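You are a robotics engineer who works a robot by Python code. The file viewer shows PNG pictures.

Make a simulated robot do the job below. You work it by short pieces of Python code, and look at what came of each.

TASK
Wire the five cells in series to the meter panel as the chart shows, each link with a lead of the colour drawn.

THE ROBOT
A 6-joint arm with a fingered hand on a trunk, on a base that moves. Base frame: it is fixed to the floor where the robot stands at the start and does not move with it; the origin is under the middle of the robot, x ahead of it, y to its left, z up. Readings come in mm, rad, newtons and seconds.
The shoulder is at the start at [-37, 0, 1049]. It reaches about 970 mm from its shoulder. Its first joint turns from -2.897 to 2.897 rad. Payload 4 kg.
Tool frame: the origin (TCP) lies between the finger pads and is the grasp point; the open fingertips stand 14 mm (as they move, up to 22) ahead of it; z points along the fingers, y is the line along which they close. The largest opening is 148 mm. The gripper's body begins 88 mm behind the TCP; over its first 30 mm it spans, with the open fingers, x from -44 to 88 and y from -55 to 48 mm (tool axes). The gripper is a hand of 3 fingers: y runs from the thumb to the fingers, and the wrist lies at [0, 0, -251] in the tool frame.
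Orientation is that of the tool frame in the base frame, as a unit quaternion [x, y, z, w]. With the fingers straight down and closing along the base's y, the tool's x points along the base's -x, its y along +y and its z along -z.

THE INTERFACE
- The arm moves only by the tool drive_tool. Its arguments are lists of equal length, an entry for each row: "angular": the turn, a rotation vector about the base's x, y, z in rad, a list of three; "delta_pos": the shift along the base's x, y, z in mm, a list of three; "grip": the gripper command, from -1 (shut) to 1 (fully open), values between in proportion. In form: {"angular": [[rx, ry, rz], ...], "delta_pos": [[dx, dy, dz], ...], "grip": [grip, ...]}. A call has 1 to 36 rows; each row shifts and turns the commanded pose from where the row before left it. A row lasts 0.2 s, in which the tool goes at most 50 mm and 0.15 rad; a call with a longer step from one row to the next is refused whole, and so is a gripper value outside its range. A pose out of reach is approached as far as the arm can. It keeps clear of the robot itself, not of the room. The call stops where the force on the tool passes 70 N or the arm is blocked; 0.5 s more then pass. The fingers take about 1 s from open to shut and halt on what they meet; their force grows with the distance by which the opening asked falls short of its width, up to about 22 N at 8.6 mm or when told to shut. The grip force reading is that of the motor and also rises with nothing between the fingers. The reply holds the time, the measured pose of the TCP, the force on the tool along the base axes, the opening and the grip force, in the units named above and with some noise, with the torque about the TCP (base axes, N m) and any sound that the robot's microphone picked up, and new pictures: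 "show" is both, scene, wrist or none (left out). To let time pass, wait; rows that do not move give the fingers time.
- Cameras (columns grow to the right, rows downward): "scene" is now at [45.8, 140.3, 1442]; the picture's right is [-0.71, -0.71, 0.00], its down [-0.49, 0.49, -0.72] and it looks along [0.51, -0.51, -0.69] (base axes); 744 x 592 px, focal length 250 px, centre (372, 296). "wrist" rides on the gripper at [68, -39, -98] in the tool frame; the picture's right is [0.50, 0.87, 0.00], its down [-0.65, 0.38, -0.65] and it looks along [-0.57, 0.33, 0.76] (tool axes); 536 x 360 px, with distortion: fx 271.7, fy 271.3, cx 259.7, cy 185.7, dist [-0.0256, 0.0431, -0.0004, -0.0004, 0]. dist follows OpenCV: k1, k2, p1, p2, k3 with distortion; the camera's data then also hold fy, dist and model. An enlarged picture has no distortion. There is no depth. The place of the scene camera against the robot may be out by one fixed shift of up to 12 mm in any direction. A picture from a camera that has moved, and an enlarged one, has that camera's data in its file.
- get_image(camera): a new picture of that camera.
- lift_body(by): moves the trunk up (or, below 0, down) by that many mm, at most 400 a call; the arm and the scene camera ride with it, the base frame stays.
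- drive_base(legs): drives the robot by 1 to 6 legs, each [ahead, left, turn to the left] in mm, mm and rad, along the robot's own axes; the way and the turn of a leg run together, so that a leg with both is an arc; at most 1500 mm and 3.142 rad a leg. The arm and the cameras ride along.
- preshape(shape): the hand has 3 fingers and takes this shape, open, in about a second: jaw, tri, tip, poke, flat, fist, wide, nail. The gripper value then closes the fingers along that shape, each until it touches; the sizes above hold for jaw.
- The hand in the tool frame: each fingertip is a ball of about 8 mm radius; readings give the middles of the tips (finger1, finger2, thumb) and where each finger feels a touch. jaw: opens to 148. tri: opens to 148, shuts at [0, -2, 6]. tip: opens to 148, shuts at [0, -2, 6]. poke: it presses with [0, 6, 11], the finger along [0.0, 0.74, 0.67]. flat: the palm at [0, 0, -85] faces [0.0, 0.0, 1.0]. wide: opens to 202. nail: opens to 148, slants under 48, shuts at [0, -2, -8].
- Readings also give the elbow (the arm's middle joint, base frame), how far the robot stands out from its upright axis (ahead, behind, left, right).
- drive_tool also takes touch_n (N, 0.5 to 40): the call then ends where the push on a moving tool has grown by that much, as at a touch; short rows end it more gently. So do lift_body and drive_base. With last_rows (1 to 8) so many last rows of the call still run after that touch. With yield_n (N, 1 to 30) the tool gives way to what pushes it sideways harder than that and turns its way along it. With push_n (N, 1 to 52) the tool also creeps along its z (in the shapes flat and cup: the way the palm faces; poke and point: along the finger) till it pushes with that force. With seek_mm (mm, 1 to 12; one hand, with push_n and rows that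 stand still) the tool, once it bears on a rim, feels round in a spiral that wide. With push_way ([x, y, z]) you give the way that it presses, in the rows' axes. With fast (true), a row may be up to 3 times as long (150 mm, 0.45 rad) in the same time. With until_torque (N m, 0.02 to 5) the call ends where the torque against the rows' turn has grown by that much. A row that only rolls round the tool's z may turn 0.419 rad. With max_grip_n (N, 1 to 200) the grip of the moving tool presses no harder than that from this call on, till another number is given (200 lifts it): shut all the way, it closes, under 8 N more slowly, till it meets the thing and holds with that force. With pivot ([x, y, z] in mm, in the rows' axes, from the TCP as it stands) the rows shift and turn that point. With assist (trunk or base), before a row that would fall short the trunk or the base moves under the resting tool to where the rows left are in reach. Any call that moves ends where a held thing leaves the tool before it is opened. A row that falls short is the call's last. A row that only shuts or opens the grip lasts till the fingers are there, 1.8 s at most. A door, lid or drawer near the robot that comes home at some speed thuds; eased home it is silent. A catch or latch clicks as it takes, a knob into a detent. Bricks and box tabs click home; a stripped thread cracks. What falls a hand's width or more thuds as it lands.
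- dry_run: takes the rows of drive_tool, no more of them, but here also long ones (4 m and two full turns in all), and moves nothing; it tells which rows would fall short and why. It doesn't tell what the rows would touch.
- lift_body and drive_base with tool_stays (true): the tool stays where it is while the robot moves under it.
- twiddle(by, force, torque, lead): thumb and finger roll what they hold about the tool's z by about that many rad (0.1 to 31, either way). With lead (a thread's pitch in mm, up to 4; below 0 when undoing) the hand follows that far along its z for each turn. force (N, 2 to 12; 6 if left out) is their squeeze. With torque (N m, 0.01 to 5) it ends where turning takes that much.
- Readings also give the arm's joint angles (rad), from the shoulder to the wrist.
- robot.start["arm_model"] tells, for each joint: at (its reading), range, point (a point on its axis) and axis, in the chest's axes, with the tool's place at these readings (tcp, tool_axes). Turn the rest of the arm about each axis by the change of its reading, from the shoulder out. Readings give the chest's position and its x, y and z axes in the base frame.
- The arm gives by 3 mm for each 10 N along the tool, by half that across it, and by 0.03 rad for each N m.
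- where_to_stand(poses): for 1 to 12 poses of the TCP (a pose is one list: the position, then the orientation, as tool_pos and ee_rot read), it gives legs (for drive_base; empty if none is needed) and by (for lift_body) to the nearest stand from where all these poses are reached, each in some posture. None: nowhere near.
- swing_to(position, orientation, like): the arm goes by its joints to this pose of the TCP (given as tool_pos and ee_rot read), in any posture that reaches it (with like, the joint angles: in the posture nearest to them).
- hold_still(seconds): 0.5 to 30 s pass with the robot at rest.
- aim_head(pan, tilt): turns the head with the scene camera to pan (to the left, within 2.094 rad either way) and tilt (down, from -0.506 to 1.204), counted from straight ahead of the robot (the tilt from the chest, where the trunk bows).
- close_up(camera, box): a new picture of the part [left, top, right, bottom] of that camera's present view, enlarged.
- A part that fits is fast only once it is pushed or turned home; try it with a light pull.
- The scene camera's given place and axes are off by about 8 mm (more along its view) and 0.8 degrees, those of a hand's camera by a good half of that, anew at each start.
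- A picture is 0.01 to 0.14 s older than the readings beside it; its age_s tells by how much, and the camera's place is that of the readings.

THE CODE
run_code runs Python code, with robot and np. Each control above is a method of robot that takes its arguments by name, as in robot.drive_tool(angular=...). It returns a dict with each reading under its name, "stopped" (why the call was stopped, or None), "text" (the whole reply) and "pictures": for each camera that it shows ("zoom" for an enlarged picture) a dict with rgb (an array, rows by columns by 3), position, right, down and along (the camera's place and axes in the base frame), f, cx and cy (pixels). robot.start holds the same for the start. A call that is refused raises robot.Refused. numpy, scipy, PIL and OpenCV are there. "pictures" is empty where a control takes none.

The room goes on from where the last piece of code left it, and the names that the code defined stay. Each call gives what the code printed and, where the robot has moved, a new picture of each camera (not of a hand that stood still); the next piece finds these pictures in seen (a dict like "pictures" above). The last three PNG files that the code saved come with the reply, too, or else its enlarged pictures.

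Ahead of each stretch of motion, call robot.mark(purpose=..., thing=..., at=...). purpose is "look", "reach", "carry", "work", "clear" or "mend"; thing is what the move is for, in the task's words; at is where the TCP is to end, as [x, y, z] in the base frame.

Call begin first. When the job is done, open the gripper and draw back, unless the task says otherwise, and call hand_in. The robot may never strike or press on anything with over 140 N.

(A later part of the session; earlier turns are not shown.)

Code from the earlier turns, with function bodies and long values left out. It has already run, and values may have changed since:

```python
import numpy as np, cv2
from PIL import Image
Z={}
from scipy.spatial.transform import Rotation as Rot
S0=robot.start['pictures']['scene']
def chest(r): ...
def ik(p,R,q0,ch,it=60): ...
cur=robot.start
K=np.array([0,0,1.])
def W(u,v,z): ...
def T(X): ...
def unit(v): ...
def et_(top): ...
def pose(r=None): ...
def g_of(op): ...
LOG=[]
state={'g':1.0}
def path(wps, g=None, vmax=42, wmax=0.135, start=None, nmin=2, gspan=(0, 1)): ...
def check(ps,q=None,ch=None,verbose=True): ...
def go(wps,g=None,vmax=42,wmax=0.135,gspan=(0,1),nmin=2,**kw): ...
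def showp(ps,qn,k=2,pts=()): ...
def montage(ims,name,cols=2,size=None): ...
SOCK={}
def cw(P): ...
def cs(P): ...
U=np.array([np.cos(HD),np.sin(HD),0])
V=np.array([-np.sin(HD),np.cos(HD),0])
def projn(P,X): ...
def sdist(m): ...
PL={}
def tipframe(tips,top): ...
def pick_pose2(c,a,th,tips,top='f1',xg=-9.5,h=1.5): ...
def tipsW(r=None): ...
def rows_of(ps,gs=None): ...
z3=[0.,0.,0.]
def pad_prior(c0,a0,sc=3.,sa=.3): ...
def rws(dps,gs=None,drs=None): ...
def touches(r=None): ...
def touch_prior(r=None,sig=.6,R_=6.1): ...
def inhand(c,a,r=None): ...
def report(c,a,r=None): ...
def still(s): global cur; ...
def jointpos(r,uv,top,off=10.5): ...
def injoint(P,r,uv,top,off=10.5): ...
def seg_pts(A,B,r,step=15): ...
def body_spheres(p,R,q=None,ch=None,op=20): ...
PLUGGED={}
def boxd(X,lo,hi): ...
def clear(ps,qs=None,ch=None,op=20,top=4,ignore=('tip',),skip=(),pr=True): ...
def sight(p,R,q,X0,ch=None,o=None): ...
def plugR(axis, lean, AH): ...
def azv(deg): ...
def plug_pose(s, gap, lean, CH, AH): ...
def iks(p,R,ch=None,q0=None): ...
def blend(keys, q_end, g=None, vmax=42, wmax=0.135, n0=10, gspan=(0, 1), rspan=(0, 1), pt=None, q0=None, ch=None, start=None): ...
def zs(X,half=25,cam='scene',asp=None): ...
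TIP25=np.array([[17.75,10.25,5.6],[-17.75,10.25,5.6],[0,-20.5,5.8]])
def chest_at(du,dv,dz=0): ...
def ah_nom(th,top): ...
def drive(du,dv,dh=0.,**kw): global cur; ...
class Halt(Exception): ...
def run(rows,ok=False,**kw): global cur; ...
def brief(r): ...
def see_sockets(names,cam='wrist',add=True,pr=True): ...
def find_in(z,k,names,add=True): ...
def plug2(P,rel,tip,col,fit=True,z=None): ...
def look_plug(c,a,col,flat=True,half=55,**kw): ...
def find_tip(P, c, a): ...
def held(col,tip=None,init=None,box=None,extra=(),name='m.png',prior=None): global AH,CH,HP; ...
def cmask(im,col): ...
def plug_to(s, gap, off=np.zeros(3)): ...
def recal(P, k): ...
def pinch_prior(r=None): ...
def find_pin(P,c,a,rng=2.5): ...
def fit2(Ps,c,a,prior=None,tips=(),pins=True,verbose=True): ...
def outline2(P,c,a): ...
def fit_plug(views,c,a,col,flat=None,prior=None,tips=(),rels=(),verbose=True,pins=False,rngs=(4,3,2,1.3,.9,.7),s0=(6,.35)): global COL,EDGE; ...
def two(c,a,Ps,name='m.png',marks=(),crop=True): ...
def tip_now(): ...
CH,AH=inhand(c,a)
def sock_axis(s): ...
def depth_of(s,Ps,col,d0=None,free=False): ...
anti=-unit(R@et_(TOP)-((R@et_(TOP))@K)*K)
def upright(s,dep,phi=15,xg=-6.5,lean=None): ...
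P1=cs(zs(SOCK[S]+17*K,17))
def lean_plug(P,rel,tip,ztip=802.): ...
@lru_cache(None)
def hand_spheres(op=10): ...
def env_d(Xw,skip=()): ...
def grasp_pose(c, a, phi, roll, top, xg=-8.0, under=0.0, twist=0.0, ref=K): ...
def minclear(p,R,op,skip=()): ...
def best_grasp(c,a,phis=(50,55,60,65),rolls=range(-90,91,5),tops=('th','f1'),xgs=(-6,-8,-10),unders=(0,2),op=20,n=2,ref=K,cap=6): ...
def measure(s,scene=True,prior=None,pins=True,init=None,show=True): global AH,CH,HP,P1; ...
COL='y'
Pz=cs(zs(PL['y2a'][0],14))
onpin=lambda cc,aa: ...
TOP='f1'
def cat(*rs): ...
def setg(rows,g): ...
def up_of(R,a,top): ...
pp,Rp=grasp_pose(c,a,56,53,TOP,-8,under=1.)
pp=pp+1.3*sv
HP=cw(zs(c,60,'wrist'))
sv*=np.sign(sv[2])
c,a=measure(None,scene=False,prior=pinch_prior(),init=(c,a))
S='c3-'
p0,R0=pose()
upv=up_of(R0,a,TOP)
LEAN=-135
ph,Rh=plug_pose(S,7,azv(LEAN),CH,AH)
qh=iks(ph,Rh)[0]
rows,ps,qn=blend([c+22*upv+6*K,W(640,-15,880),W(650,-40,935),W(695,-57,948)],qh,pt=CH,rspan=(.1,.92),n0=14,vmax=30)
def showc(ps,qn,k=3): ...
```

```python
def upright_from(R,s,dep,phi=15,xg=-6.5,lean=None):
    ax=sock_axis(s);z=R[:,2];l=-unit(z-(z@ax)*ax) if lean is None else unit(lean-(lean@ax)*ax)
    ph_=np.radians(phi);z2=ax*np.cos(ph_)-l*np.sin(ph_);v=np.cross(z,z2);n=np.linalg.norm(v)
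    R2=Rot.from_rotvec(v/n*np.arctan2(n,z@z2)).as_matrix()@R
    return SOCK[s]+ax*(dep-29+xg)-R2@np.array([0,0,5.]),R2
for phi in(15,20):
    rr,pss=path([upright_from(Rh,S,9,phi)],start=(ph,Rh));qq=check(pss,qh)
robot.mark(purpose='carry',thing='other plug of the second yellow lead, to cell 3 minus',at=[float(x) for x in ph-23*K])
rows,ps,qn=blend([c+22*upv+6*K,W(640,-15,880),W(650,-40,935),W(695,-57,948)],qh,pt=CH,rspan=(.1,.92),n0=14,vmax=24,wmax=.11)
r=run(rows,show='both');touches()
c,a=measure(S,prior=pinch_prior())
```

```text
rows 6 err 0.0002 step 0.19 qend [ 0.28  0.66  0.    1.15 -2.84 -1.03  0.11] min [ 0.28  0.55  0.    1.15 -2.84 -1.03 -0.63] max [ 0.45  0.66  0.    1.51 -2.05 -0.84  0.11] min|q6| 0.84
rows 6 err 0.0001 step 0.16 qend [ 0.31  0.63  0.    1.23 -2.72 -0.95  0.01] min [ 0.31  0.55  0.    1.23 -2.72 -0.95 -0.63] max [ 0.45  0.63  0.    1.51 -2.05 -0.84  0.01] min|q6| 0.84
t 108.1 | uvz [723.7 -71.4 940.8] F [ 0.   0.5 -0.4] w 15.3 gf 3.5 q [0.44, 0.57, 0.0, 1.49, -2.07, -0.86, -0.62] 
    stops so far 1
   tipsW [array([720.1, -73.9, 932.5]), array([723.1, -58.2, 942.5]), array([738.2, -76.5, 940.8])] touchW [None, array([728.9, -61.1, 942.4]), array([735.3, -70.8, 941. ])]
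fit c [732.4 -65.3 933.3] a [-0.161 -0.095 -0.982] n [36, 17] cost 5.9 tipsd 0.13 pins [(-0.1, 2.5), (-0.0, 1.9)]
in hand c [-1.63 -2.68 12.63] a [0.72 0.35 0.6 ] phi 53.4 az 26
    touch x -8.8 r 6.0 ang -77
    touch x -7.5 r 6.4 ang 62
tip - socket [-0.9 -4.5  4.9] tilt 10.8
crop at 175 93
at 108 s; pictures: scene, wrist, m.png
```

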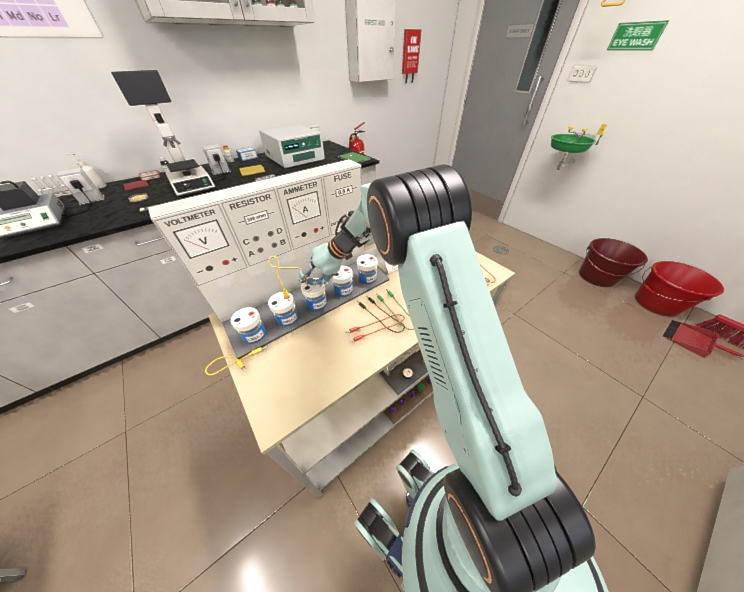

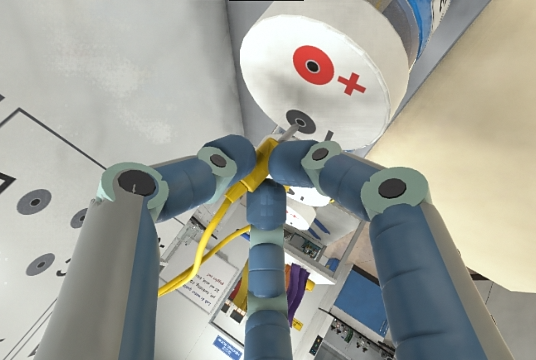

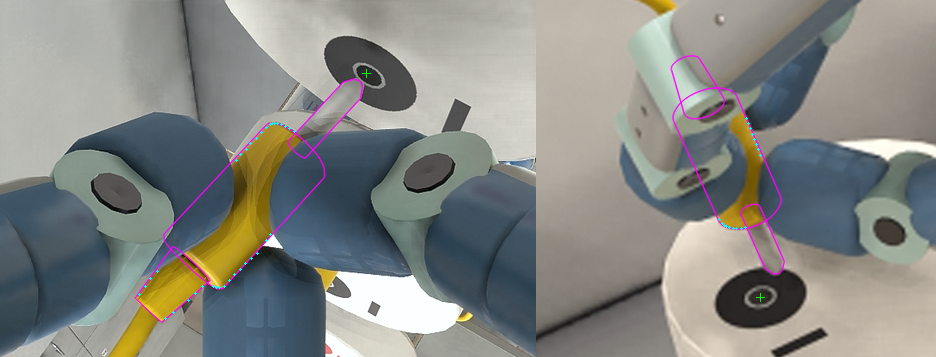

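```python
p1,R1=plug_to(S,3.5)
r=go([(p1,R1)],wmax=.07);touches()
c,a=measure(S,prior=pinch_prior())
```

```text
t 109.6 | uvz [718.5 -70.9 939.5] F [ 0.6 -0.1 -0.4] w 15.2 gf 3.6 q [0.48, 0.57, 0.0, 1.62, -1.74, -0.88, -0.99] 
    stops so far 1
   tipsW [array([716.3, -72.6, 930.5]), array([717.5, -57.9, 942.3]), array([732.8, -76. , 941.3])] touchW [None, array([723.3, -60.4, 942.4]), array([730.7, -70.2, 941.8])]
fit c [728.6 -62.4 932. ] a [ 0.02   0.083 -0.996] n [35, 5] cost 5.2 tipsd 0.26 pins [(-0.0, 2.6), (-0.0, 1.4)]
in hand c [-1.3  -1.44 15.  ] a [0.66 0.37 0.65] phi 49.5 az 29
    touch x -10.3 r 5.9 ang -70
    touch x -10.4 r 7.3 ang 67
tip - socket [0.6 3.5 3.2] tilt 4.9
crop at 165 114
at 110 s; pictures: scene, wrist, m.png
```

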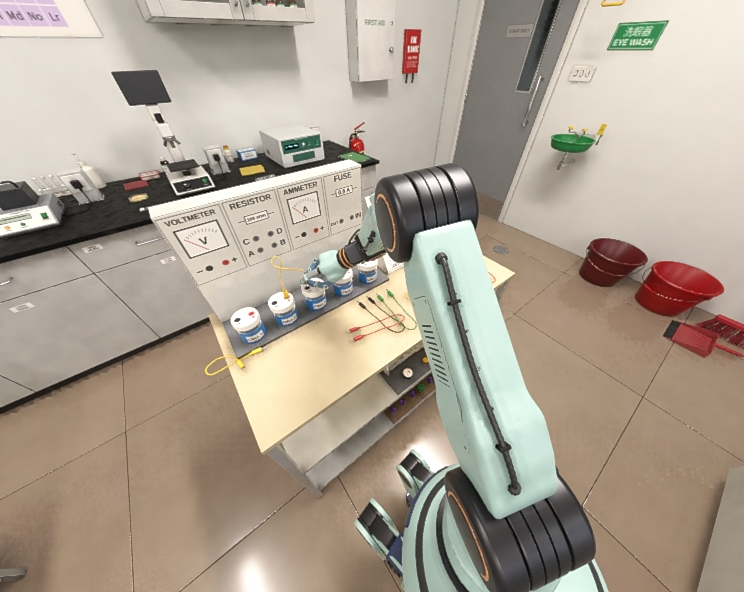

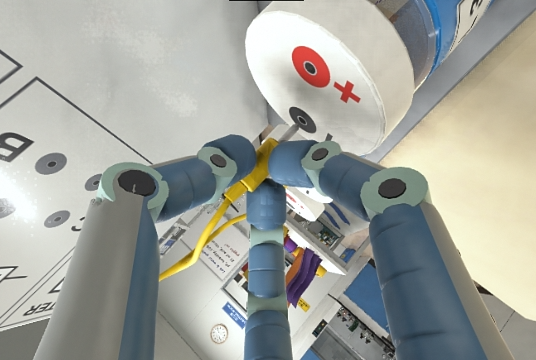

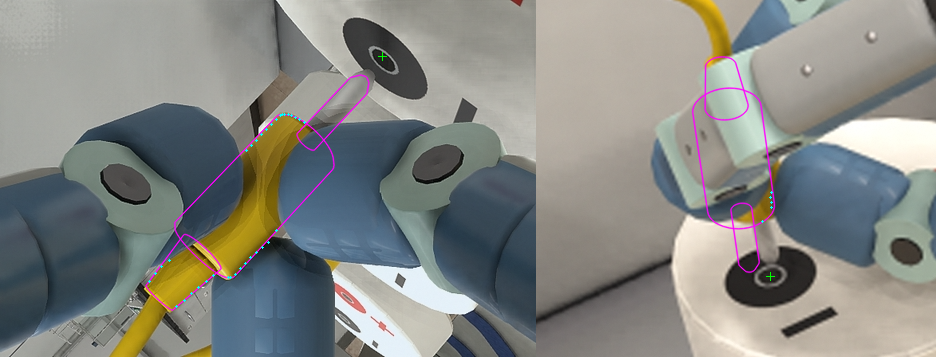

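```python
def measure(s,scene=True,prior=None,pins=True,init=None,show=True,fine=False,new=True):
    global CH,AH,HP,P1,CH0,AH0
    p,R=pose();c,a=(p+R@CH,R@AH) if init is None else init;CH0,AH0=CH,AH
    if new: HP=cw(zs(c+5*a,58,'wrist'))
    Ps=[HP]
    if not fine: c,a=fit_plug(Ps,c,a,COL,prior=prior,pins=pins,verbose=not scene)
    if scene:
        if new: P1=cs(zs(c+10*a,17))
        Ps.append(P1)
    if scene or fine: c,a=fit_plug(Ps,c,a,COL,prior=prior,pins=pins,rngs=(1.5,1.2,1.,.8,.7),s0=(2,.08))
    report(c,a);CH,AH=inhand(c,a)
    if s: print('tip - socket',T(c+29*a-SOCK[s]),'tilt %.1f'%np.degrees(np.arccos(a@sock_axis(s))))
    if show: two(c,a,Ps,marks=[SOCK[s]] if s else ())
    return c,a
CH,AH=np.array([-1.63,-2.68,12.63]),unit([.72,.35,.6])
c,a=measure(S,prior=pinch_prior(),fine=True,new=False)
```

```text
fit c [728.  -64.4 932.8] a [-0.005  0.013 -1.   ] n [35, 4] cost 5.7 tipsd 0.21 pins [(-0.0, 2.6), (-0.0, 2.2)]
in hand c [-0.46 -2.25 13.11] a [0.72 0.36 0.6 ] phi 53.2 az 27
    touch x -9.5 r 6.4 ang -83
    touch x -9.1 r 6.2 ang 72
tip - socket [-0.7 -0.5  3.9] tilt 0.8
crop at 177 108
at 110 s; pictures: m.png
```

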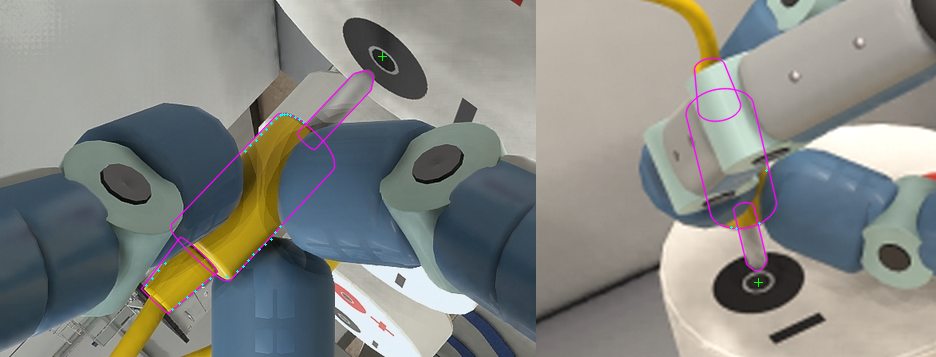

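```python
def start_in(s,dep=9.,lim=3.):
    ax=sock_axis(s);e=SOCK[s]-tip_now();gap=e@ax;e=e-gap*ax
    robot.mark(purpose='work',thing='push the plug into socket '+NAME[s],at=[float(x) for x in pose()[0]+e+(gap+16)*ax])
    for k in range(3):
        left=dep-(tip_now()-SOCK[s])@ax
        if left<1.5: break
        n=int(np.ceil(left/2.5));r=run(rws([e+ax*left/n]+[ax*left/n]*(n-1)),touch_n=lim,ok=True);e=e*0
        if not(r['stopped'] and 'left the tool' in r['stopped']): break
    t=tip_now()-SOCK[s];print('tip',T(t));return t@ax
NAME={**{'c%d%s'%(i,s):'cell %d %s'%(i,w) for i in range(1,6) for s,w in(('+','plus'),('-','minus'))},'V-':'voltmeter minus','V+':'voltmeter plus','M-':'ammeter minus','M+':'ammeter plus','IN':'fuse IN','OUT':'fuse OUT',**{x:'resistor '+x for x in'ABCD'}}
start_in(S);touches()
HP=cw(zs(SOCK[S]+20*K,60,'wrist'));c,a,dep=depth_of(S,[HP],COL,free=True);report(c,a);two(c,a,[HP])
```

```text
t 111.3 | uvz [718.2 -69.5 924.7] F [-0.1 -1.   2.6] w 14.1 gf 8.1 q [0.48, 0.59, 0.0, 1.62, -1.71, -0.88, -1.02] 
    stops so far 1
tip [ -1.    0.9 -10.8]
   tipsW [array([716.8, -69.8, 916.4]), array([718.1, -57.5, 927.8]), array([731.8, -72.7, 926.5])] touchW [array([724. , -65. , 913.9]), array([724.2, -57.7, 926.7]), array([730.5, -67.2, 925.9])]
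fit c [729.1 -63.6 924.2] a [-0.019  0.    -1.   ] n [7] cost 0.4 tipsd 0.69 pins 
depth 4.7 (scan 5.2) tilt 1.1
in hand c [-4.67 -5.69  9.95] a [0.73 0.36 0.58] phi 54.4 az 27
    touch x 10.4 r 5.1 ang -27
    touch x -2.4 r 7.7 ang -92
    touch x -1.8 r 3.9 ang 68
at 111 s; pictures: scene, wrist, m.png
```

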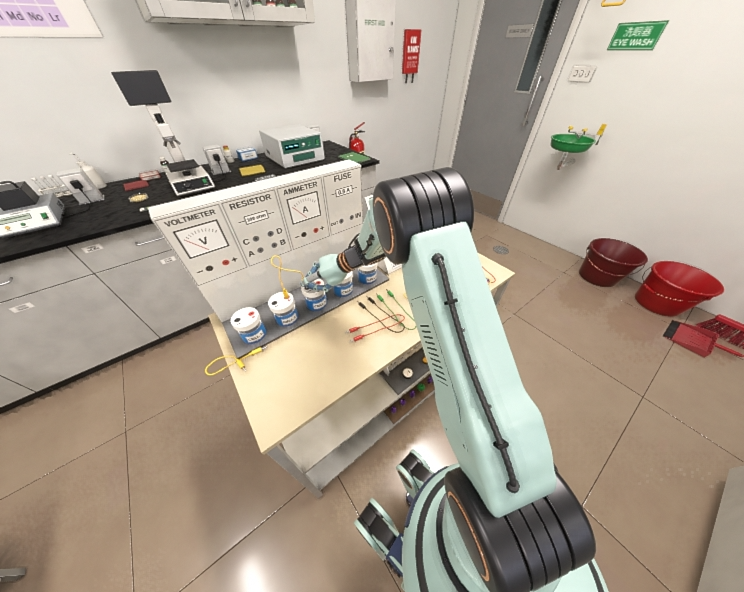

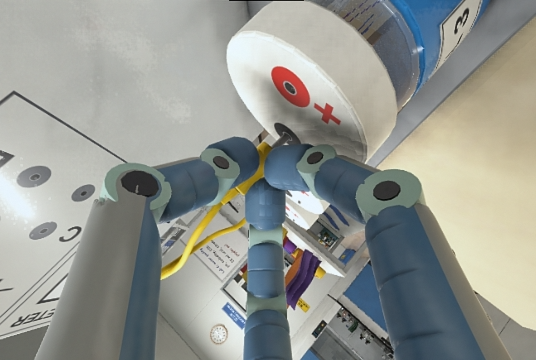

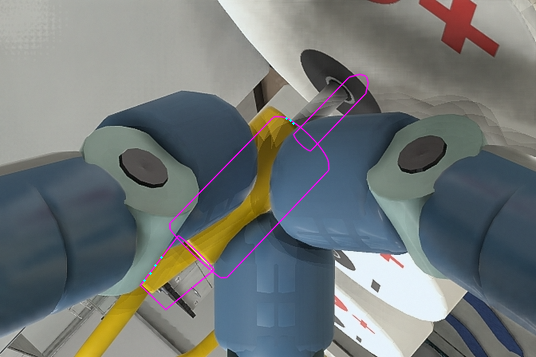

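```python
P1=cs(zs(SOCK[S]+20*K,17))
def thru(s,sig=.4):
    ax=sock_axis(s)
    def f(cc,aa): t=((SOCK[s]-cc)@ax)/(aa@ax);return (cc+t*aa-SOCK[s])/sig
    return f
a0=unit(-K-.1*anti);c,a=fit_plug([HP,P1],SOCK[S]-24*a0,a0,'y',prior=thru(S));report(c,a);print('depth',(c+29*a-SOCK[S])@sock_axis(S),'tilt',np.degrees(np.arccos(-a[2])));two(c,a,[HP,P1],marks=[SOCK[S]])
```

```text
fit c [731.5 -62.1 923.6] a [-0.114 -0.064 -0.991] n [21, 11] cost 5.8 tipsd 0.43 pins 
in hand c [-5.49 -6.75 12.56] a [0.77 0.41 0.49] phi 60.9 az 28
    touch x 10.6 r 6.8 ang -23
    touch x -2.5 r 8.7 ang -71
    touch x -1.9 r 5.4 ang 34
depth 5.050162372406362 tilt 7.5403786982262195
crop at 169 123
at 111 s; pictures: m.png
```

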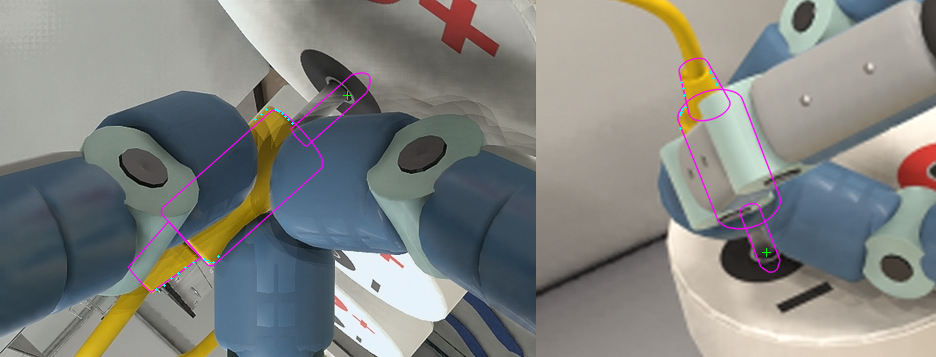

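```python
def regrip(s,dep,phi=20,xg=-7.,op=23,off=np.zeros(3),lean=None,lift=2.):
    p0,R0=pose();ax=sock_axis(s);p2,R2=upright_from(R0,s,dep,phi,xg,lean);p2=p2+off
    Rm=Rot.from_rotvec(Rot.from_matrix(R2@R0.T).as_rotvec()*.5).as_matrix()@R0
    e=p2-p0;pm=p0+(e@ax)*ax*.8+(e-(e@ax)*ax)*.35-lift*ax
    rows,ps=path([(pm,Rm),(p2,R2)],wmax=.12);qs=check(ps);clear(ps[2:],qs[2:],op=op,skip=(s,))
    rows['grip']=[state['g']]+[g_of(op)]*(len(rows['grip'])-1)
    return rows
rows=regrip(S,5,off=1.5*unit(-a-K*(-a@K)))
r=run(rows,ok=True,show='both');touches()
HP=cw(zs(SOCK[S]+22*K,60,'wrist'));P1=cs(zs(SOCK[S]+22*K,17))
c,a=fit_plug([HP,P1],c,a,'y',prior=thru(S));report(c,a);dep=(c+29*a-SOCK[S])@sock_axis(S);print('depth',dep,'tilt',np.degrees(np.arccos(-a[2])));two(c,a,[HP,P1],marks=[SOCK[S]])
```

```text
rows 7 err 0.0002 step 0.21 qend [ 0.31  0.62  0.    1.23 -2.73 -0.95 -0.01] min [ 0.31  0.55  0.    1.23 -2.73 -0.95 -1.03] max [ 0.48  0.62  0.    1.63 -1.71 -0.8  -0.01] min|q6| 0.80
clear [('cell3', (4, 'tip', 0)), ('plug c2+', (32, 'fin', 5)), ('cell2', (39, 'tip', 5)), ('cell4', (50, 'cam', 0))]
t 113.0 | uvz [729.5 -64.6 937.7] F [-0.5 -0.5 -0.3] w 20.8 gf 0.0 q [0.3, 0.62, 0.0, 1.22, -2.74, -0.95, 0.0] 
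    stops so far 1
   tipsW [array([722.8, -69.2, 932.2]), array([728.6, -48.2, 936.4]), array([744.9, -70.5, 934.9])] touchW [array([728.4, -65.8, 931.7]), None, None]
fit c [732.  -62.  924.1] a [-0.135 -0.071 -0.988] n [50, 43] cost 13.1 tipsd 0.17 pins 
in hand c [ 1.02  0.72 14.03] a [0.41 0.24 0.88] phi 28.5 az 30
    touch x -6.8 r 6.3 ang 5
depth 4.4389760835167635 tilt 8.790364537659356
crop at 169 136
at 113 s; pictures: scene, wrist, m.png
```

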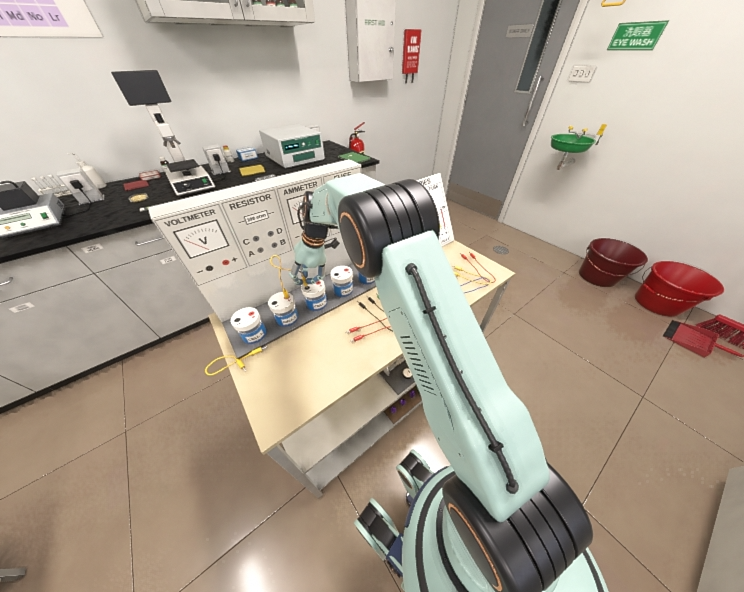

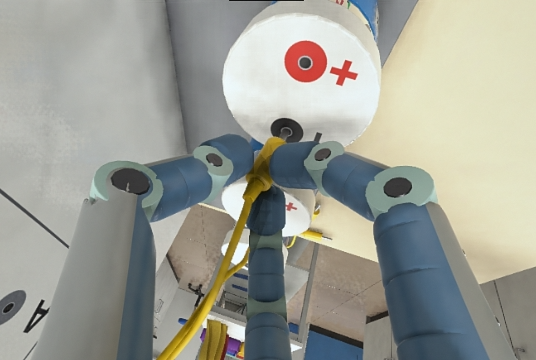

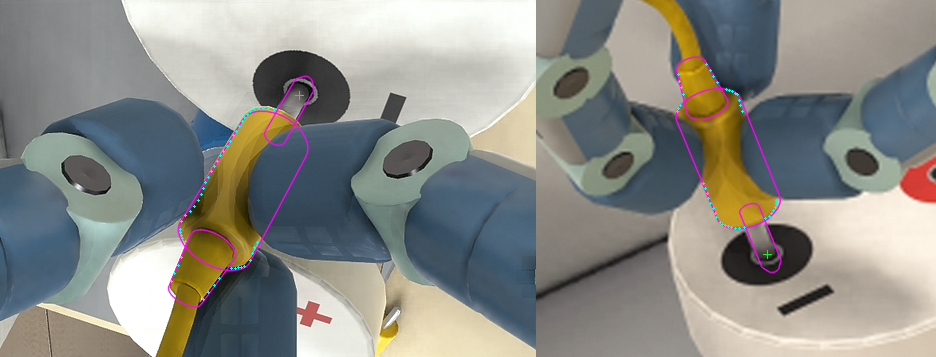

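```python
def seat(s,xg=-7.,dep0=9.,close=True):
    global CH,AH
    ax=sock_axis(s);p,R=pose();cen=p+R@np.array([0,0,5.]);e=SOCK[s]-cen;e=e-(e@ax)*ax;print('centre err',T(e))
    if close: run(rws([e*.3,e*.4,z3],[g_of(16),g_of(11),-1]),max_grip_n=20,ok=True);e=e*.3;touches()
    heard=[]
    for k in range(2):
        n=int(np.ceil((16-dep0+9)/2.5));r=run(rws([e+1.5*ax]+[2.5*ax]*n),touch_n=13,ok=True);heard.append(r.get('heard'));e=e*0
        if not(r['stopped'] and 'left the tool' in r['stopped']): break
    return heard
def check_seat(s,col,scene=True):
    ax=sock_axis(s);Ps=[cw(zs(SOCK[s]-17*ax,60,'wrist'))]+([cs(zs(SOCK[s]-17*ax,17))] if scene else [])
    c,a,dep=depth_of(s,Ps,col);two(c,a,Ps);return dep
h=seat(S,dep0=4.5)
dep=check_seat(S,'y')
```

```text
centre err [-2.1 -0.1  0. ]
t 114.0 | uvz [727.2 -64.9 936.8] F [-1.1 -0.2 -1. ] w 19.3 gf 14.0 q [0.3, 0.61, 0.0, 1.23, -2.74, -0.95, -0.0] 
    stops so far 1
   tipsW [array([721. , -70.3, 930.6]), array([725.2, -52.6, 936.2]), array([740.1, -69. , 935.5])] touchW [array([724.6, -66.6, 928.2]), array([727.6, -56. , 935.7]), array([735.1, -66.4, 936.4])]
t 116.2 | uvz [725.8 -65.7 926.1] F [-2.1 -1.   1.7] w 19.8 gf 19.8 q [0.3, 0.62, 0.0, 1.25, -2.73, -0.92, -0.01] STOP: stopped in row 8: the force on the tool changed by as much as was asked; the commanded pos
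    stops so far 1
fit c [729.3 -63.7 914.5] a [-0.027 -0.    -1.   ] n [30, 30] cost 6.0 tipsd 0.18 pins 
depth 14.3 (scan 14.5) tilt 1.5
crop at 188 159
at 116 s; pictures: scene, wrist, m.png
```

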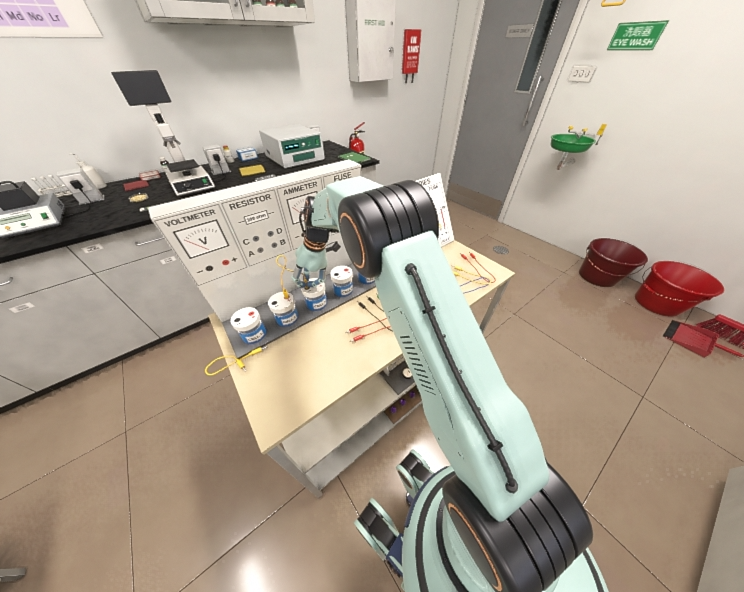

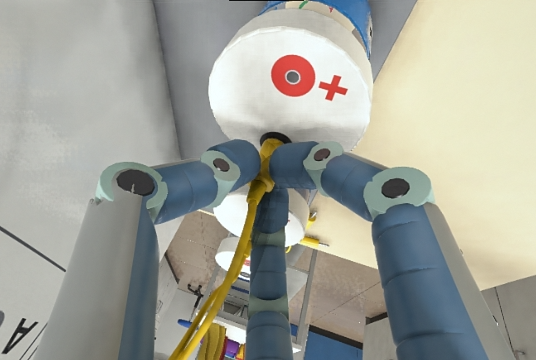

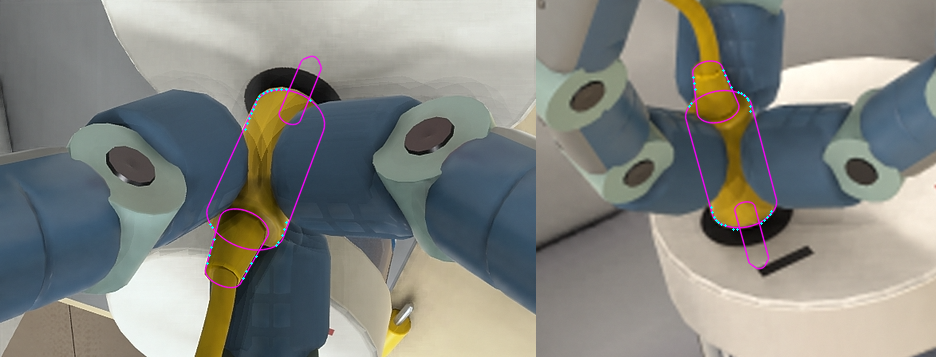

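```python
r=run(rws([-2*K+1.0*U+.5*V]+[-2*K]*5),touch_n=19,ok=True);touches()
dep=check_seat(S,'y')
```

```text
t 117.6 | uvz [726.9 -64.4 921.2] F [-4.  -4.2 15.5] w 20.1 gf 19.9 q [0.3, 0.62, 0.0, 1.25, -2.73, -0.91, -0.02] 
    heard snap
    stops so far 1
   tipsW [array([719.8, -68.6, 915.8]), array([726.7, -51.3, 920.7]), array([739.8, -68.8, 920.3])] touchW [array([724.8, -65.7, 910.8]), array([728.9, -56.3, 920. ]), array([735.8, -65.7, 920. ])]
fit c [729.4 -63.4 912.3] a [-0.036 -0.005 -0.999] n [30, 32] cost 6.7 tipsd 0.19 pins 
depth 16.6 (scan 16.0) tilt 2.1
crop at 185 152
at 118 s; pictures: scene, wrist, m.png
```

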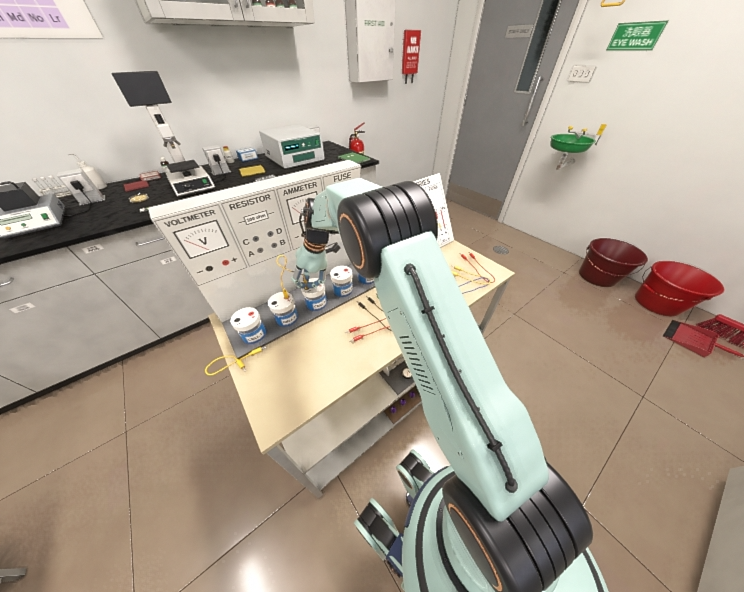

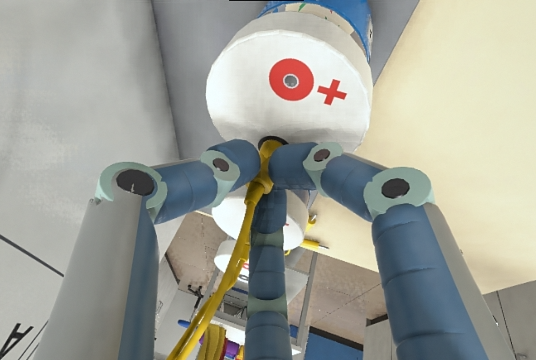

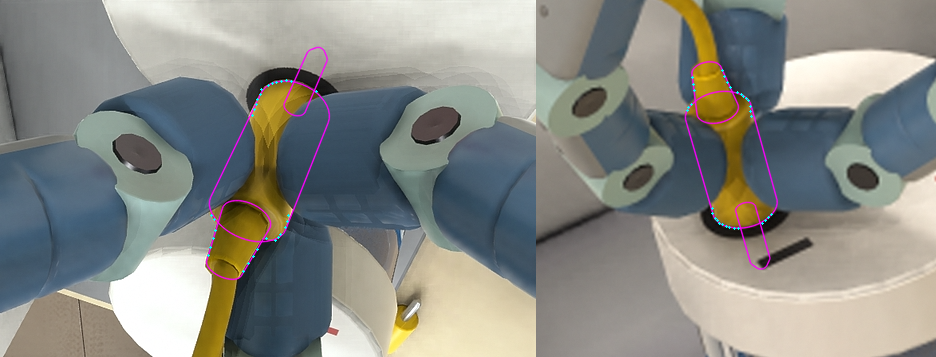

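```python
def pull_test(s):
    ax=sock_axis(s);F=np.array(cur['force']);fa=max(0,-(F@ax));lat=F-(F@ax)*ax;back=float(np.clip((fa-4)*.55,0,8))
    if back>1 or np.linalg.norm(lat)>3: run(rws([-ax*back/2+lat*.2,-ax*back/2+lat*.15]),ok=True)
    p0=pose()[0];r=run(rws([z3]*6),push_n=2,push_way=[float(x) for x in -ax],ok=True)
    print('moved by pull %.1f'%((p0-pose()[0])@ax),'pull %.1f'%(np.array(r.get('mean force',r['force']))@ax))
pull_test(S);dep=check_seat(S,'y');PLUGGED[S]='y'
s2=zs(W(730,-20,960),45)
montage([s2['rgb']],'m2.png',1)
```

```text
t 118.2 | uvz [727.  -64.5 921.7] F [-0.4 -2.2  4.2] w 19.7 gf 20.3 q [0.3, 0.62, 0.0, 1.25, -2.73, -0.92, -0.02] 
    stops so far 1
t 119.6 | uvz [725.9 -64.8 923.9] F [-1.9 -1.5 -0.4] w 19.3 gf 19.9 q [0.3, 0.62, 0.0, 1.25, -2.73, -0.92, -0.01] 
    stops so far 1
moved by pull 2.2 pull 0.4
fit c [729.1 -63.4 912.2] a [-0.021 -0.012 -1.   ] n [30, 31] cost 7.9 tipsd 0.22 pins 
depth 16.7 (scan 16.2) tilt 1.4
crop at 190 168
at 120 s; pictures: scene, wrist, m.png, m2.png
```

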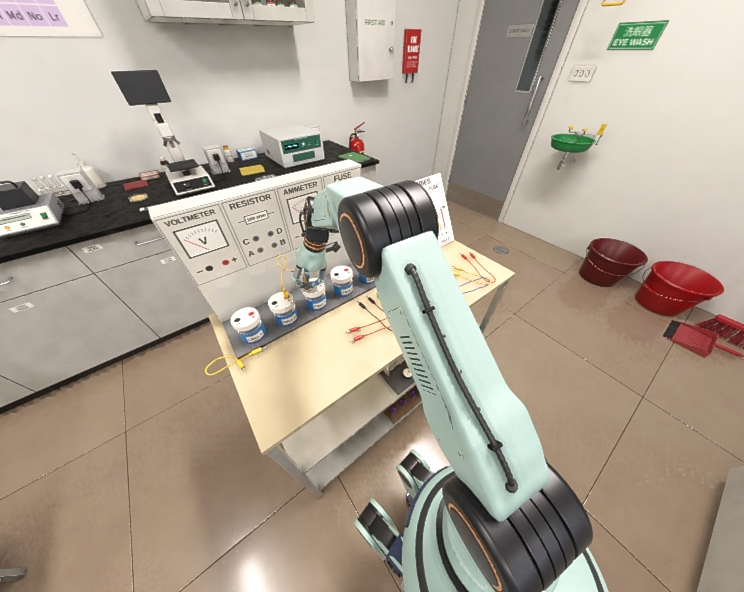

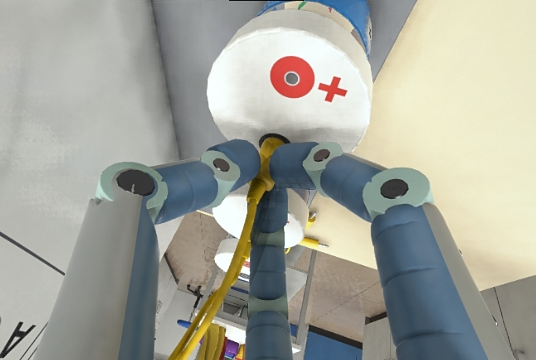

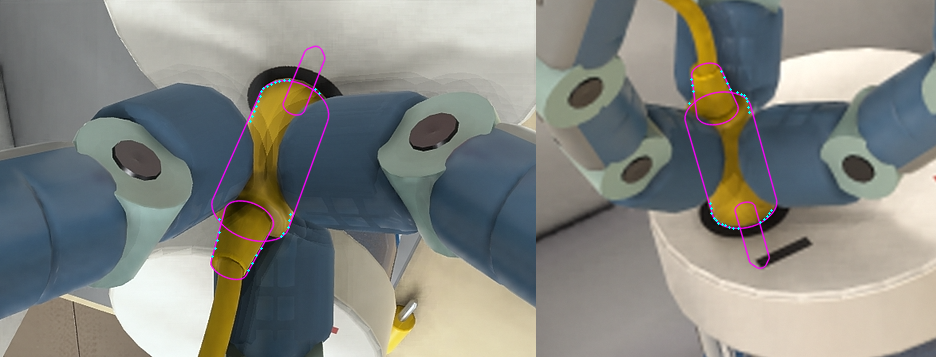

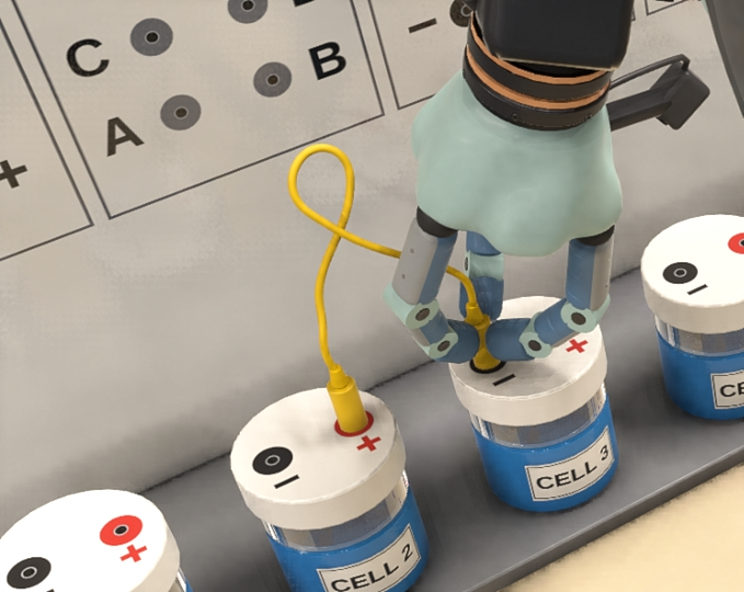

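```python
def topview(Ps,u0=400,u1=860,v0=-800,v1=250,z=803,sc=1.3):
    uu,vv=np.meshgrid(np.arange(u1,u0,-1/sc),np.arange(v1,v0,-1/sc),indexing='ij');X=(uu[...,None]*U+vv[...,None]*V+z*K).reshape(-1,3);out=np.zeros(uu.shape+(3,),np.uint8)
    for P in Ps:
        P=dict(P);P['dist']=None;q=projn(P,X).reshape(uu.shape+(2,)).astype(np.float32);h,w=P['rgb'].shape[:2];ok=(q[...,0]>0)&(q[...,1]>0)&(q[...,0]<w-1)&(q[...,1]<h-1)
        im=cv2.remap(P['rgb'],q[...,0],q[...,1],cv2.INTER_CUBIC);out[ok]=im[ok]
    for u in range(int(np.ceil(u0/100)*100),u1,100): y=int((u1-u)*sc);cv2.line(out,(0,y),(out.shape[1],y),(90,90,90),1);cv2.putText(out,str(u),(2,y-3),0,.45,(0,0,0))
    for v in range(int(np.ceil(v0/100)*100),v1,100): x=int((v1-v)*sc);cv2.line(out,(x,0),(x,out.shape[0]),(90,90,90),1);cv2.putText(out,str(v),(x+2,out.shape[0]-4),0,.45,(0,0,0))
    return out
Image.fromarray(topview([cs(S0),cs(Z['h']),cs(Z['k']),cs(Z['l'])],u1=740,v1=-40,sc=1.7)).save('m.png')
P=cs(Z['l'])
for n,(rel,tip,col) in {'r1far':((147,384),(8,429),'r'),'r1near':((185,453),(44,507),'r'),'kL':((208,225),(127,157),'k'),'kR':((294,181),(215,112),'k'),'gL':((375,165),(309,91),'g'),'gR':((469,125),(404,53),'g')}.items(): print(n,end=' ');PL[n]=plug2(P,rel,tip,col)
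P=cs(Z['k'])
for n,(rel,tip,col) in {'r2L':((359,149),(288,87),'r'),'r2R':((438,139),(382,76),'r'),'y4far':((314,249),(196,208),'y'),'y4near':((274,298),(155,256),'y'),'bfar':((198,414),(79,446),'b'),'bnear':((265,473),(147,511),'b')}.items(): print(n,end=' ');PL[n]=plug2(P,rel,tip,col)
P=cs(Z['h'])
for n,(rel,tip,col) in {'pL':((371,192),(363,161),'p'),'pR':((406,192),(403,161),'p'),'y3a':((380,329),(404,367),'y'),'y3b':((400,326),(452,346),'y')}.items(): print(n,end=' ');PL[n]=plug2(P,rel,tip,col)
```

```text
r1far plug [ 560.2 -123.4  806.5] az 78 len 51
r1near plug [ 524.5 -115.4  806.5] az 81 len 52
kL plug [ 630.1 -206.4  806.5] az 4 len 50
kR plug [ 630.3 -247.2  806.5] az 2 len 51
gL plug [ 619.2 -280.7  806.5] az -7 len 51
gR plug [ 614.  -323.5  806.5] az -8 len 50
r2L plug [ 596.1 -723.7  806.5] az -14 len 52
r2R plug [ 578.1 -758.7  806.5] az -22 len 50
y4far plug [ 559.4 -639.1  806.5] az 16 len 51
y4near plug [ 547.1 -601.3  806.5] az 17 len 51
bfar plug [ 501.3 -508.2  806.5] az 75 len 51
bnear plug [ 461.6 -503.2  806.5] az 77 len 51
pL plug [ 655.3 -520.5  806.5] az -33 len 55
pR plug [ 632.3 -550.7  806.5] az -45 len 55
y3a plug [ 458.6 -360.8  806.5] az 162 len 50
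y3b plug [ 452.7 -393.6  806.5] az -159 len 49
at 120 s; pictures: m.png
```

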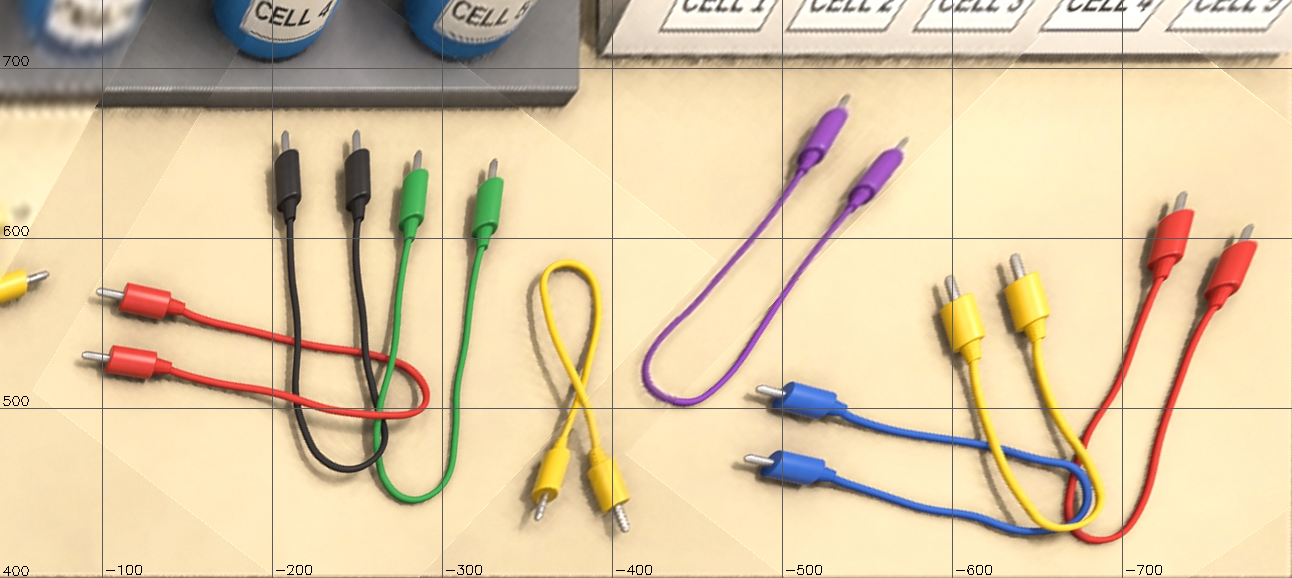

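```python
for x in LOG:
    if any(abs(x['time']-t)<.05 for t in(25.1,25.9,27.0,55.8,61.7,65.0,104.1,108.1,111.3)):
        tp=np.array(x['fingertips']);print(x['time'],'w',x['grip_width'],'gf',x['gripper_force'],'r',np.hypot(tp[:,0],tp[:,1]),'z',tp[:,2],[t is not None for t in x['touch']])
def panel_lean(deg): return np.cos(np.radians(deg))*K+np.sin(np.radians(deg))*V   # 0 above, +90 left, -90 right
SO=Pz['position']
def options(p,R,X,op=10,skip=(),n=2,q0=None,ch=None,tag=''):
    for q in iks(p,R,ch,q0)[:n]:
        with np.printoptions(precision=2): print(tag,q,'sight',sight(p,R,q,X,ch,o=SO if ch is None else SO+ch[0]-chest(cur)[0]),clear([(p,R)],[q],ch,op=op,pr=False,top=2,skip=skip))
for top in('f1','th'):
    p,R=pick_pose2(*PL['r1near'],48,TIP25,top);options(p,R,PL['r1near'][0],25,tag=top+' pick')
    for ln in(-60,-90):
        p,R=plug_pose('M+',-9,panel_lean(ln),*ah_nom(46,top));options(p,R,SOCK['M+']-10*U,tag='   %d'%ln)
        options(*upright_from(R,'M+',9,18),SOCK['M+']-10*U,op=23,tag='      up')
print(cur['joint angles'])
```

```text
25.1 w 16.6 gf 2.7 r [10.4 13.7 14.3] z [4.8 4.8 4.7] [False, True, True]
25.9 w 14.2 gf 4.6 r [ 7.4 13.7 14.5] z [3.6 4.8 5.8] [False, True, True]
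27.0 w 12.4 gf 9.6 r [ 3.2 12.3 13.3] z [0.5 4.9 5.4] [True, True, True]
55.8 w 18.3 gf 6.8 r [13.3 13.2 10. ] z [3.6 3.4 2.8] [True, True, False]
61.7 w 17.7 gf 7.1 r [13.3 13.2 10. ] z [3.6 3.4 2.8] [True, True, False]
65.0 w 17.7 gf 6.8 r [13.3 13.2 10. ] z [3.6 3.4 2.8] [True, True, False]
104.1 w 17.4 gf 7.8 r [ 8.9 12.4 13.2] z [1.3 4.3 5.1] [True, True, True]
108.1 w 15.3 gf 3.5 r [ 8.9 12.4 14.6] z [3.1 4.9 4.5] [False, True, True]
111.3 w 14.1 gf 8.1 r [ 7.5 11.5 13.1] z [3.9 4.7 5.1] [True, True, True]
f1 pick [ 0.69  0.73  0.    1.71 -2.22 -1.22  1.55] sight (6, 'tip') [('table', (5, 'fin', 0)), ('tray', (108, 'fin', 0))]
f1 pick [ 0.69  0.73  0.    1.71  0.93  1.22 -1.59] sight (6, 'tip') [('table', (5, 'fin', 0)), ('tray', (108, 'fin', 0))]
   -60 [ 0.64  0.85  0.    1.02 -1.66 -1.14 -2.83] sight (-6, 'tip') [('panel', (3, 'tip', 0)), ('cell4', (78, 'fin', 0))]
   -60 [0.64 0.85 0.   1.02 1.48 1.14 0.32] sight (-6, 'tip') [('panel', (3, 'tip', 0)), ('cell4', (78, 'fin', 0))]
      up [ 0.54  0.67  0.    1.55 -0.92 -0.93  2.78] sight (-4, 'fin') [('panel', (10, 'tip', 0)), ('cell4', (61, 'fin', 0))]
      up [ 0.54  0.67  0.    1.55  2.22  0.93 -0.36] sight (-4, 'fin') [('panel', (10, 'tip', 0)), ('cell4', (61, 'fin', 0))]
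   -90 [ 0.66  1.03  0.    0.94 -1.33 -1.38 -2.64] sight (-1, 'tip') [('panel', (3, 'tip', 0)), ('cell5', (57, 'arm', 0))]
   -90 [0.66 1.03 0.   0.94 1.81 1.38 0.5 ] sight (-1, 'tip') [('panel', (3, 'tip', 0)), ('cell5', (57, 'arm', 0))]
      up [0.55 0.75 0.   1.52 2.3  1.12 0.06] sight (-4, 'tip') [('panel', (10, 'tip', 0)), ('cell4', (60, 'fin', 0))]
th pick [ 0.69  0.74  0.    1.71 -2.21 -1.23 -2.65] sight (6, 'tip') [('table', (5, 'fin', 0)), ('cell4', (84, 'cam', 0))]
th pick [0.69 0.74 0.   1.71 0.93 1.23 0.49] sight (6, 'tip') [('table', (5, 'fin', 0)), ('cell4', (84, 'cam', 0))]
   -60 [ 0.64  0.85  0.    1.02 -1.66 -1.14 -0.73] sight (-6, 'tip') [('panel', (3, 'tip', 0)), ('cell4', (78, 'fin', 0))]
   -60 [0.64 0.85 0.   1.02 1.48 1.14 2.41] sight (-6, 'tip') [('panel', (3, 'tip', 0)), ('cell4', (78, 'fin', 0))]
      up [ 0.54  0.67  0.    1.55 -0.92 -0.93 -1.41] sight (-4, 'fin') [('panel', (10, 'tip', 0)), ('cell4', (61, 'fin', 0))]
      up [0.54 0.67 0.   1.55 2.22 0.93 1.73] sight (-4, 'fin') [('panel', (10, 'tip', 0)), ('cell4', (61, 'fin', 0))]
   -90 [ 0.66  1.03  0.    0.94 -1.33 -1.38 -0.55] sight (-1, 'tip') [('panel', (3, 'tip', 0)), ('cell5', (20, 'cam', 0))]
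   -90 [0.66 1.03 0.   0.94 1.81 1.38 2.59] sight (-1, 'tip') [('panel', (3, 'tip', 0)), ('cell5', (20, 'cam', 0))]
      up [ 0.55  0.75  0.    1.52 -0.84 -1.12 -0.99] sight (-4, 'tip') [('panel', (10, 'tip', 0)), ('cell5', (21, 'cam', 0))]
      up [0.55 0.75 0.   1.52 2.3  1.12 2.15] sight (-4, 'tip') [('panel', (10, 'tip', 0)), ('cell5', (21, 'cam', 0))]
[0.305, 0.621, 0.0, 1.25, -2.731, -0.925, -0.014]
at 120 s; pictures: none, as the robot has not moved
```

```python
def release(s,op=24,out=26.,side=4.):
    # open, then the first rows straight back from the socket
    p0,R0=pose();ax=sock_axis(s);l=up_of(R0,ax,TOP)
    robot.mark(purpose='clear',thing='plug in socket '+NAME[s],at=[float(x) for x in p0-out*ax])
    run(rws([z3],[g_of(op)]),ok=True)
    p1=p0-out*ax+side*l;q1=ik(p1,R0,cur['joint angles'],chest(cur))[0]
    return rws([(p1-p0)*f for f in(.12,.36,.52)]),p1,q1,l
def near_q(p,R,ref,ch=None): return min(iks(p,R,ch,ref),key=lambda q:np.abs(q-np.array(ref))[4:].sum())
up_,p1,q1,l=release(S)
TOP='th';COL='r';c,a=PL['r1near'];pp,Rp=pick_pose2(c,a,48,TIP25,TOP,xg=-8.5)
ph=pp+15*K;qh=near_q(ph,Rp,[0,0,0,0,-2.2,-1.2,-2.6])
rows,ps,qn=blend([p1+14*K+22*l,W(640,-105,965),W(545,-122,900),ph+25*K],qh,g=g_of(25),rspan=(.08,.85),n0=14,q0=q1,wmax=.147);showp(ps,qn,4);m=clear(ps,qn,op=25)
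robot.mark(purpose='reach',thing='near plug of the left red lead',at=[float(x) for x in pp])
r=run(cat(up_,setg(rows,g_of(25))),show='both')
c,a,P=look_plug(c,a,'r');a=unit([a[0],a[1],0]);touches()
```

```text
t 120.5 | uvz [727.  -65.2 929.6] F [-1.5 -0.6 -4.3] w 22.9 gf 0.0 q [0.3, 0.62, 0.0, 1.25, -2.73, -0.93, -0.01] 
    stops so far 1
0 [723. -67. 950.] z [ 0.25  0.23 -0.94] q [ 0.31  0.59  0.    1.24 -2.74 -0.97  0.  ]
4 [671. -96. 965.] z [ 0.21  0.3  -0.93] q [ 0.41  0.49  0.    1.39 -2.64 -1.02 -0.49]
8 [ 612. -112.  958.] z [ 0.17  0.43 -0.89] q [ 0.52  0.44  0.    1.55 -2.49 -1.1  -1.26]
12 [ 559. -121.  916.] z [ 0.14  0.59 -0.79] q [ 0.63  0.5   0.    1.68 -2.34 -1.18 -2.03]
16 [ 523. -121.  848.] z [ 0.12  0.73 -0.67] q [ 0.7   0.67  0.    1.74 -2.21 -1.24 -2.63]
17 [ 524. -121.  834.] z [ 0.11  0.74 -0.66] q [ 0.7   0.71  0.    1.72 -2.21 -1.24 -2.63]
clear [('plug c3-', (11, 'tip', 0)), ('table', (20, 'fin', 17)), ('cell3', (29, 'tip', 0)), ('plug c2+', (41, 'tip', 0))]
t 125.0 | uvz [ 523.4 -123.3  839.8] F [-0.9  0.1  0.5] w 24.3 gf 0.0 q [0.7, 0.7, 0.0, 1.72, -2.22, -1.25, -2.62] 
    stops so far 1
fit c [ 525.6 -115.3  806.5] a [ 0.149  0.989 -0.001] n [51] cost 2.0 tipsd 0.63 pins 
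   tipsW [array([ 540.1, -128.5,  828.7]), array([ 506.3, -122.6,  828.2]), array([ 526.2, -105.7,  850.9])] touchW []
at 125 s; pictures: scene, wrist, m.png
```

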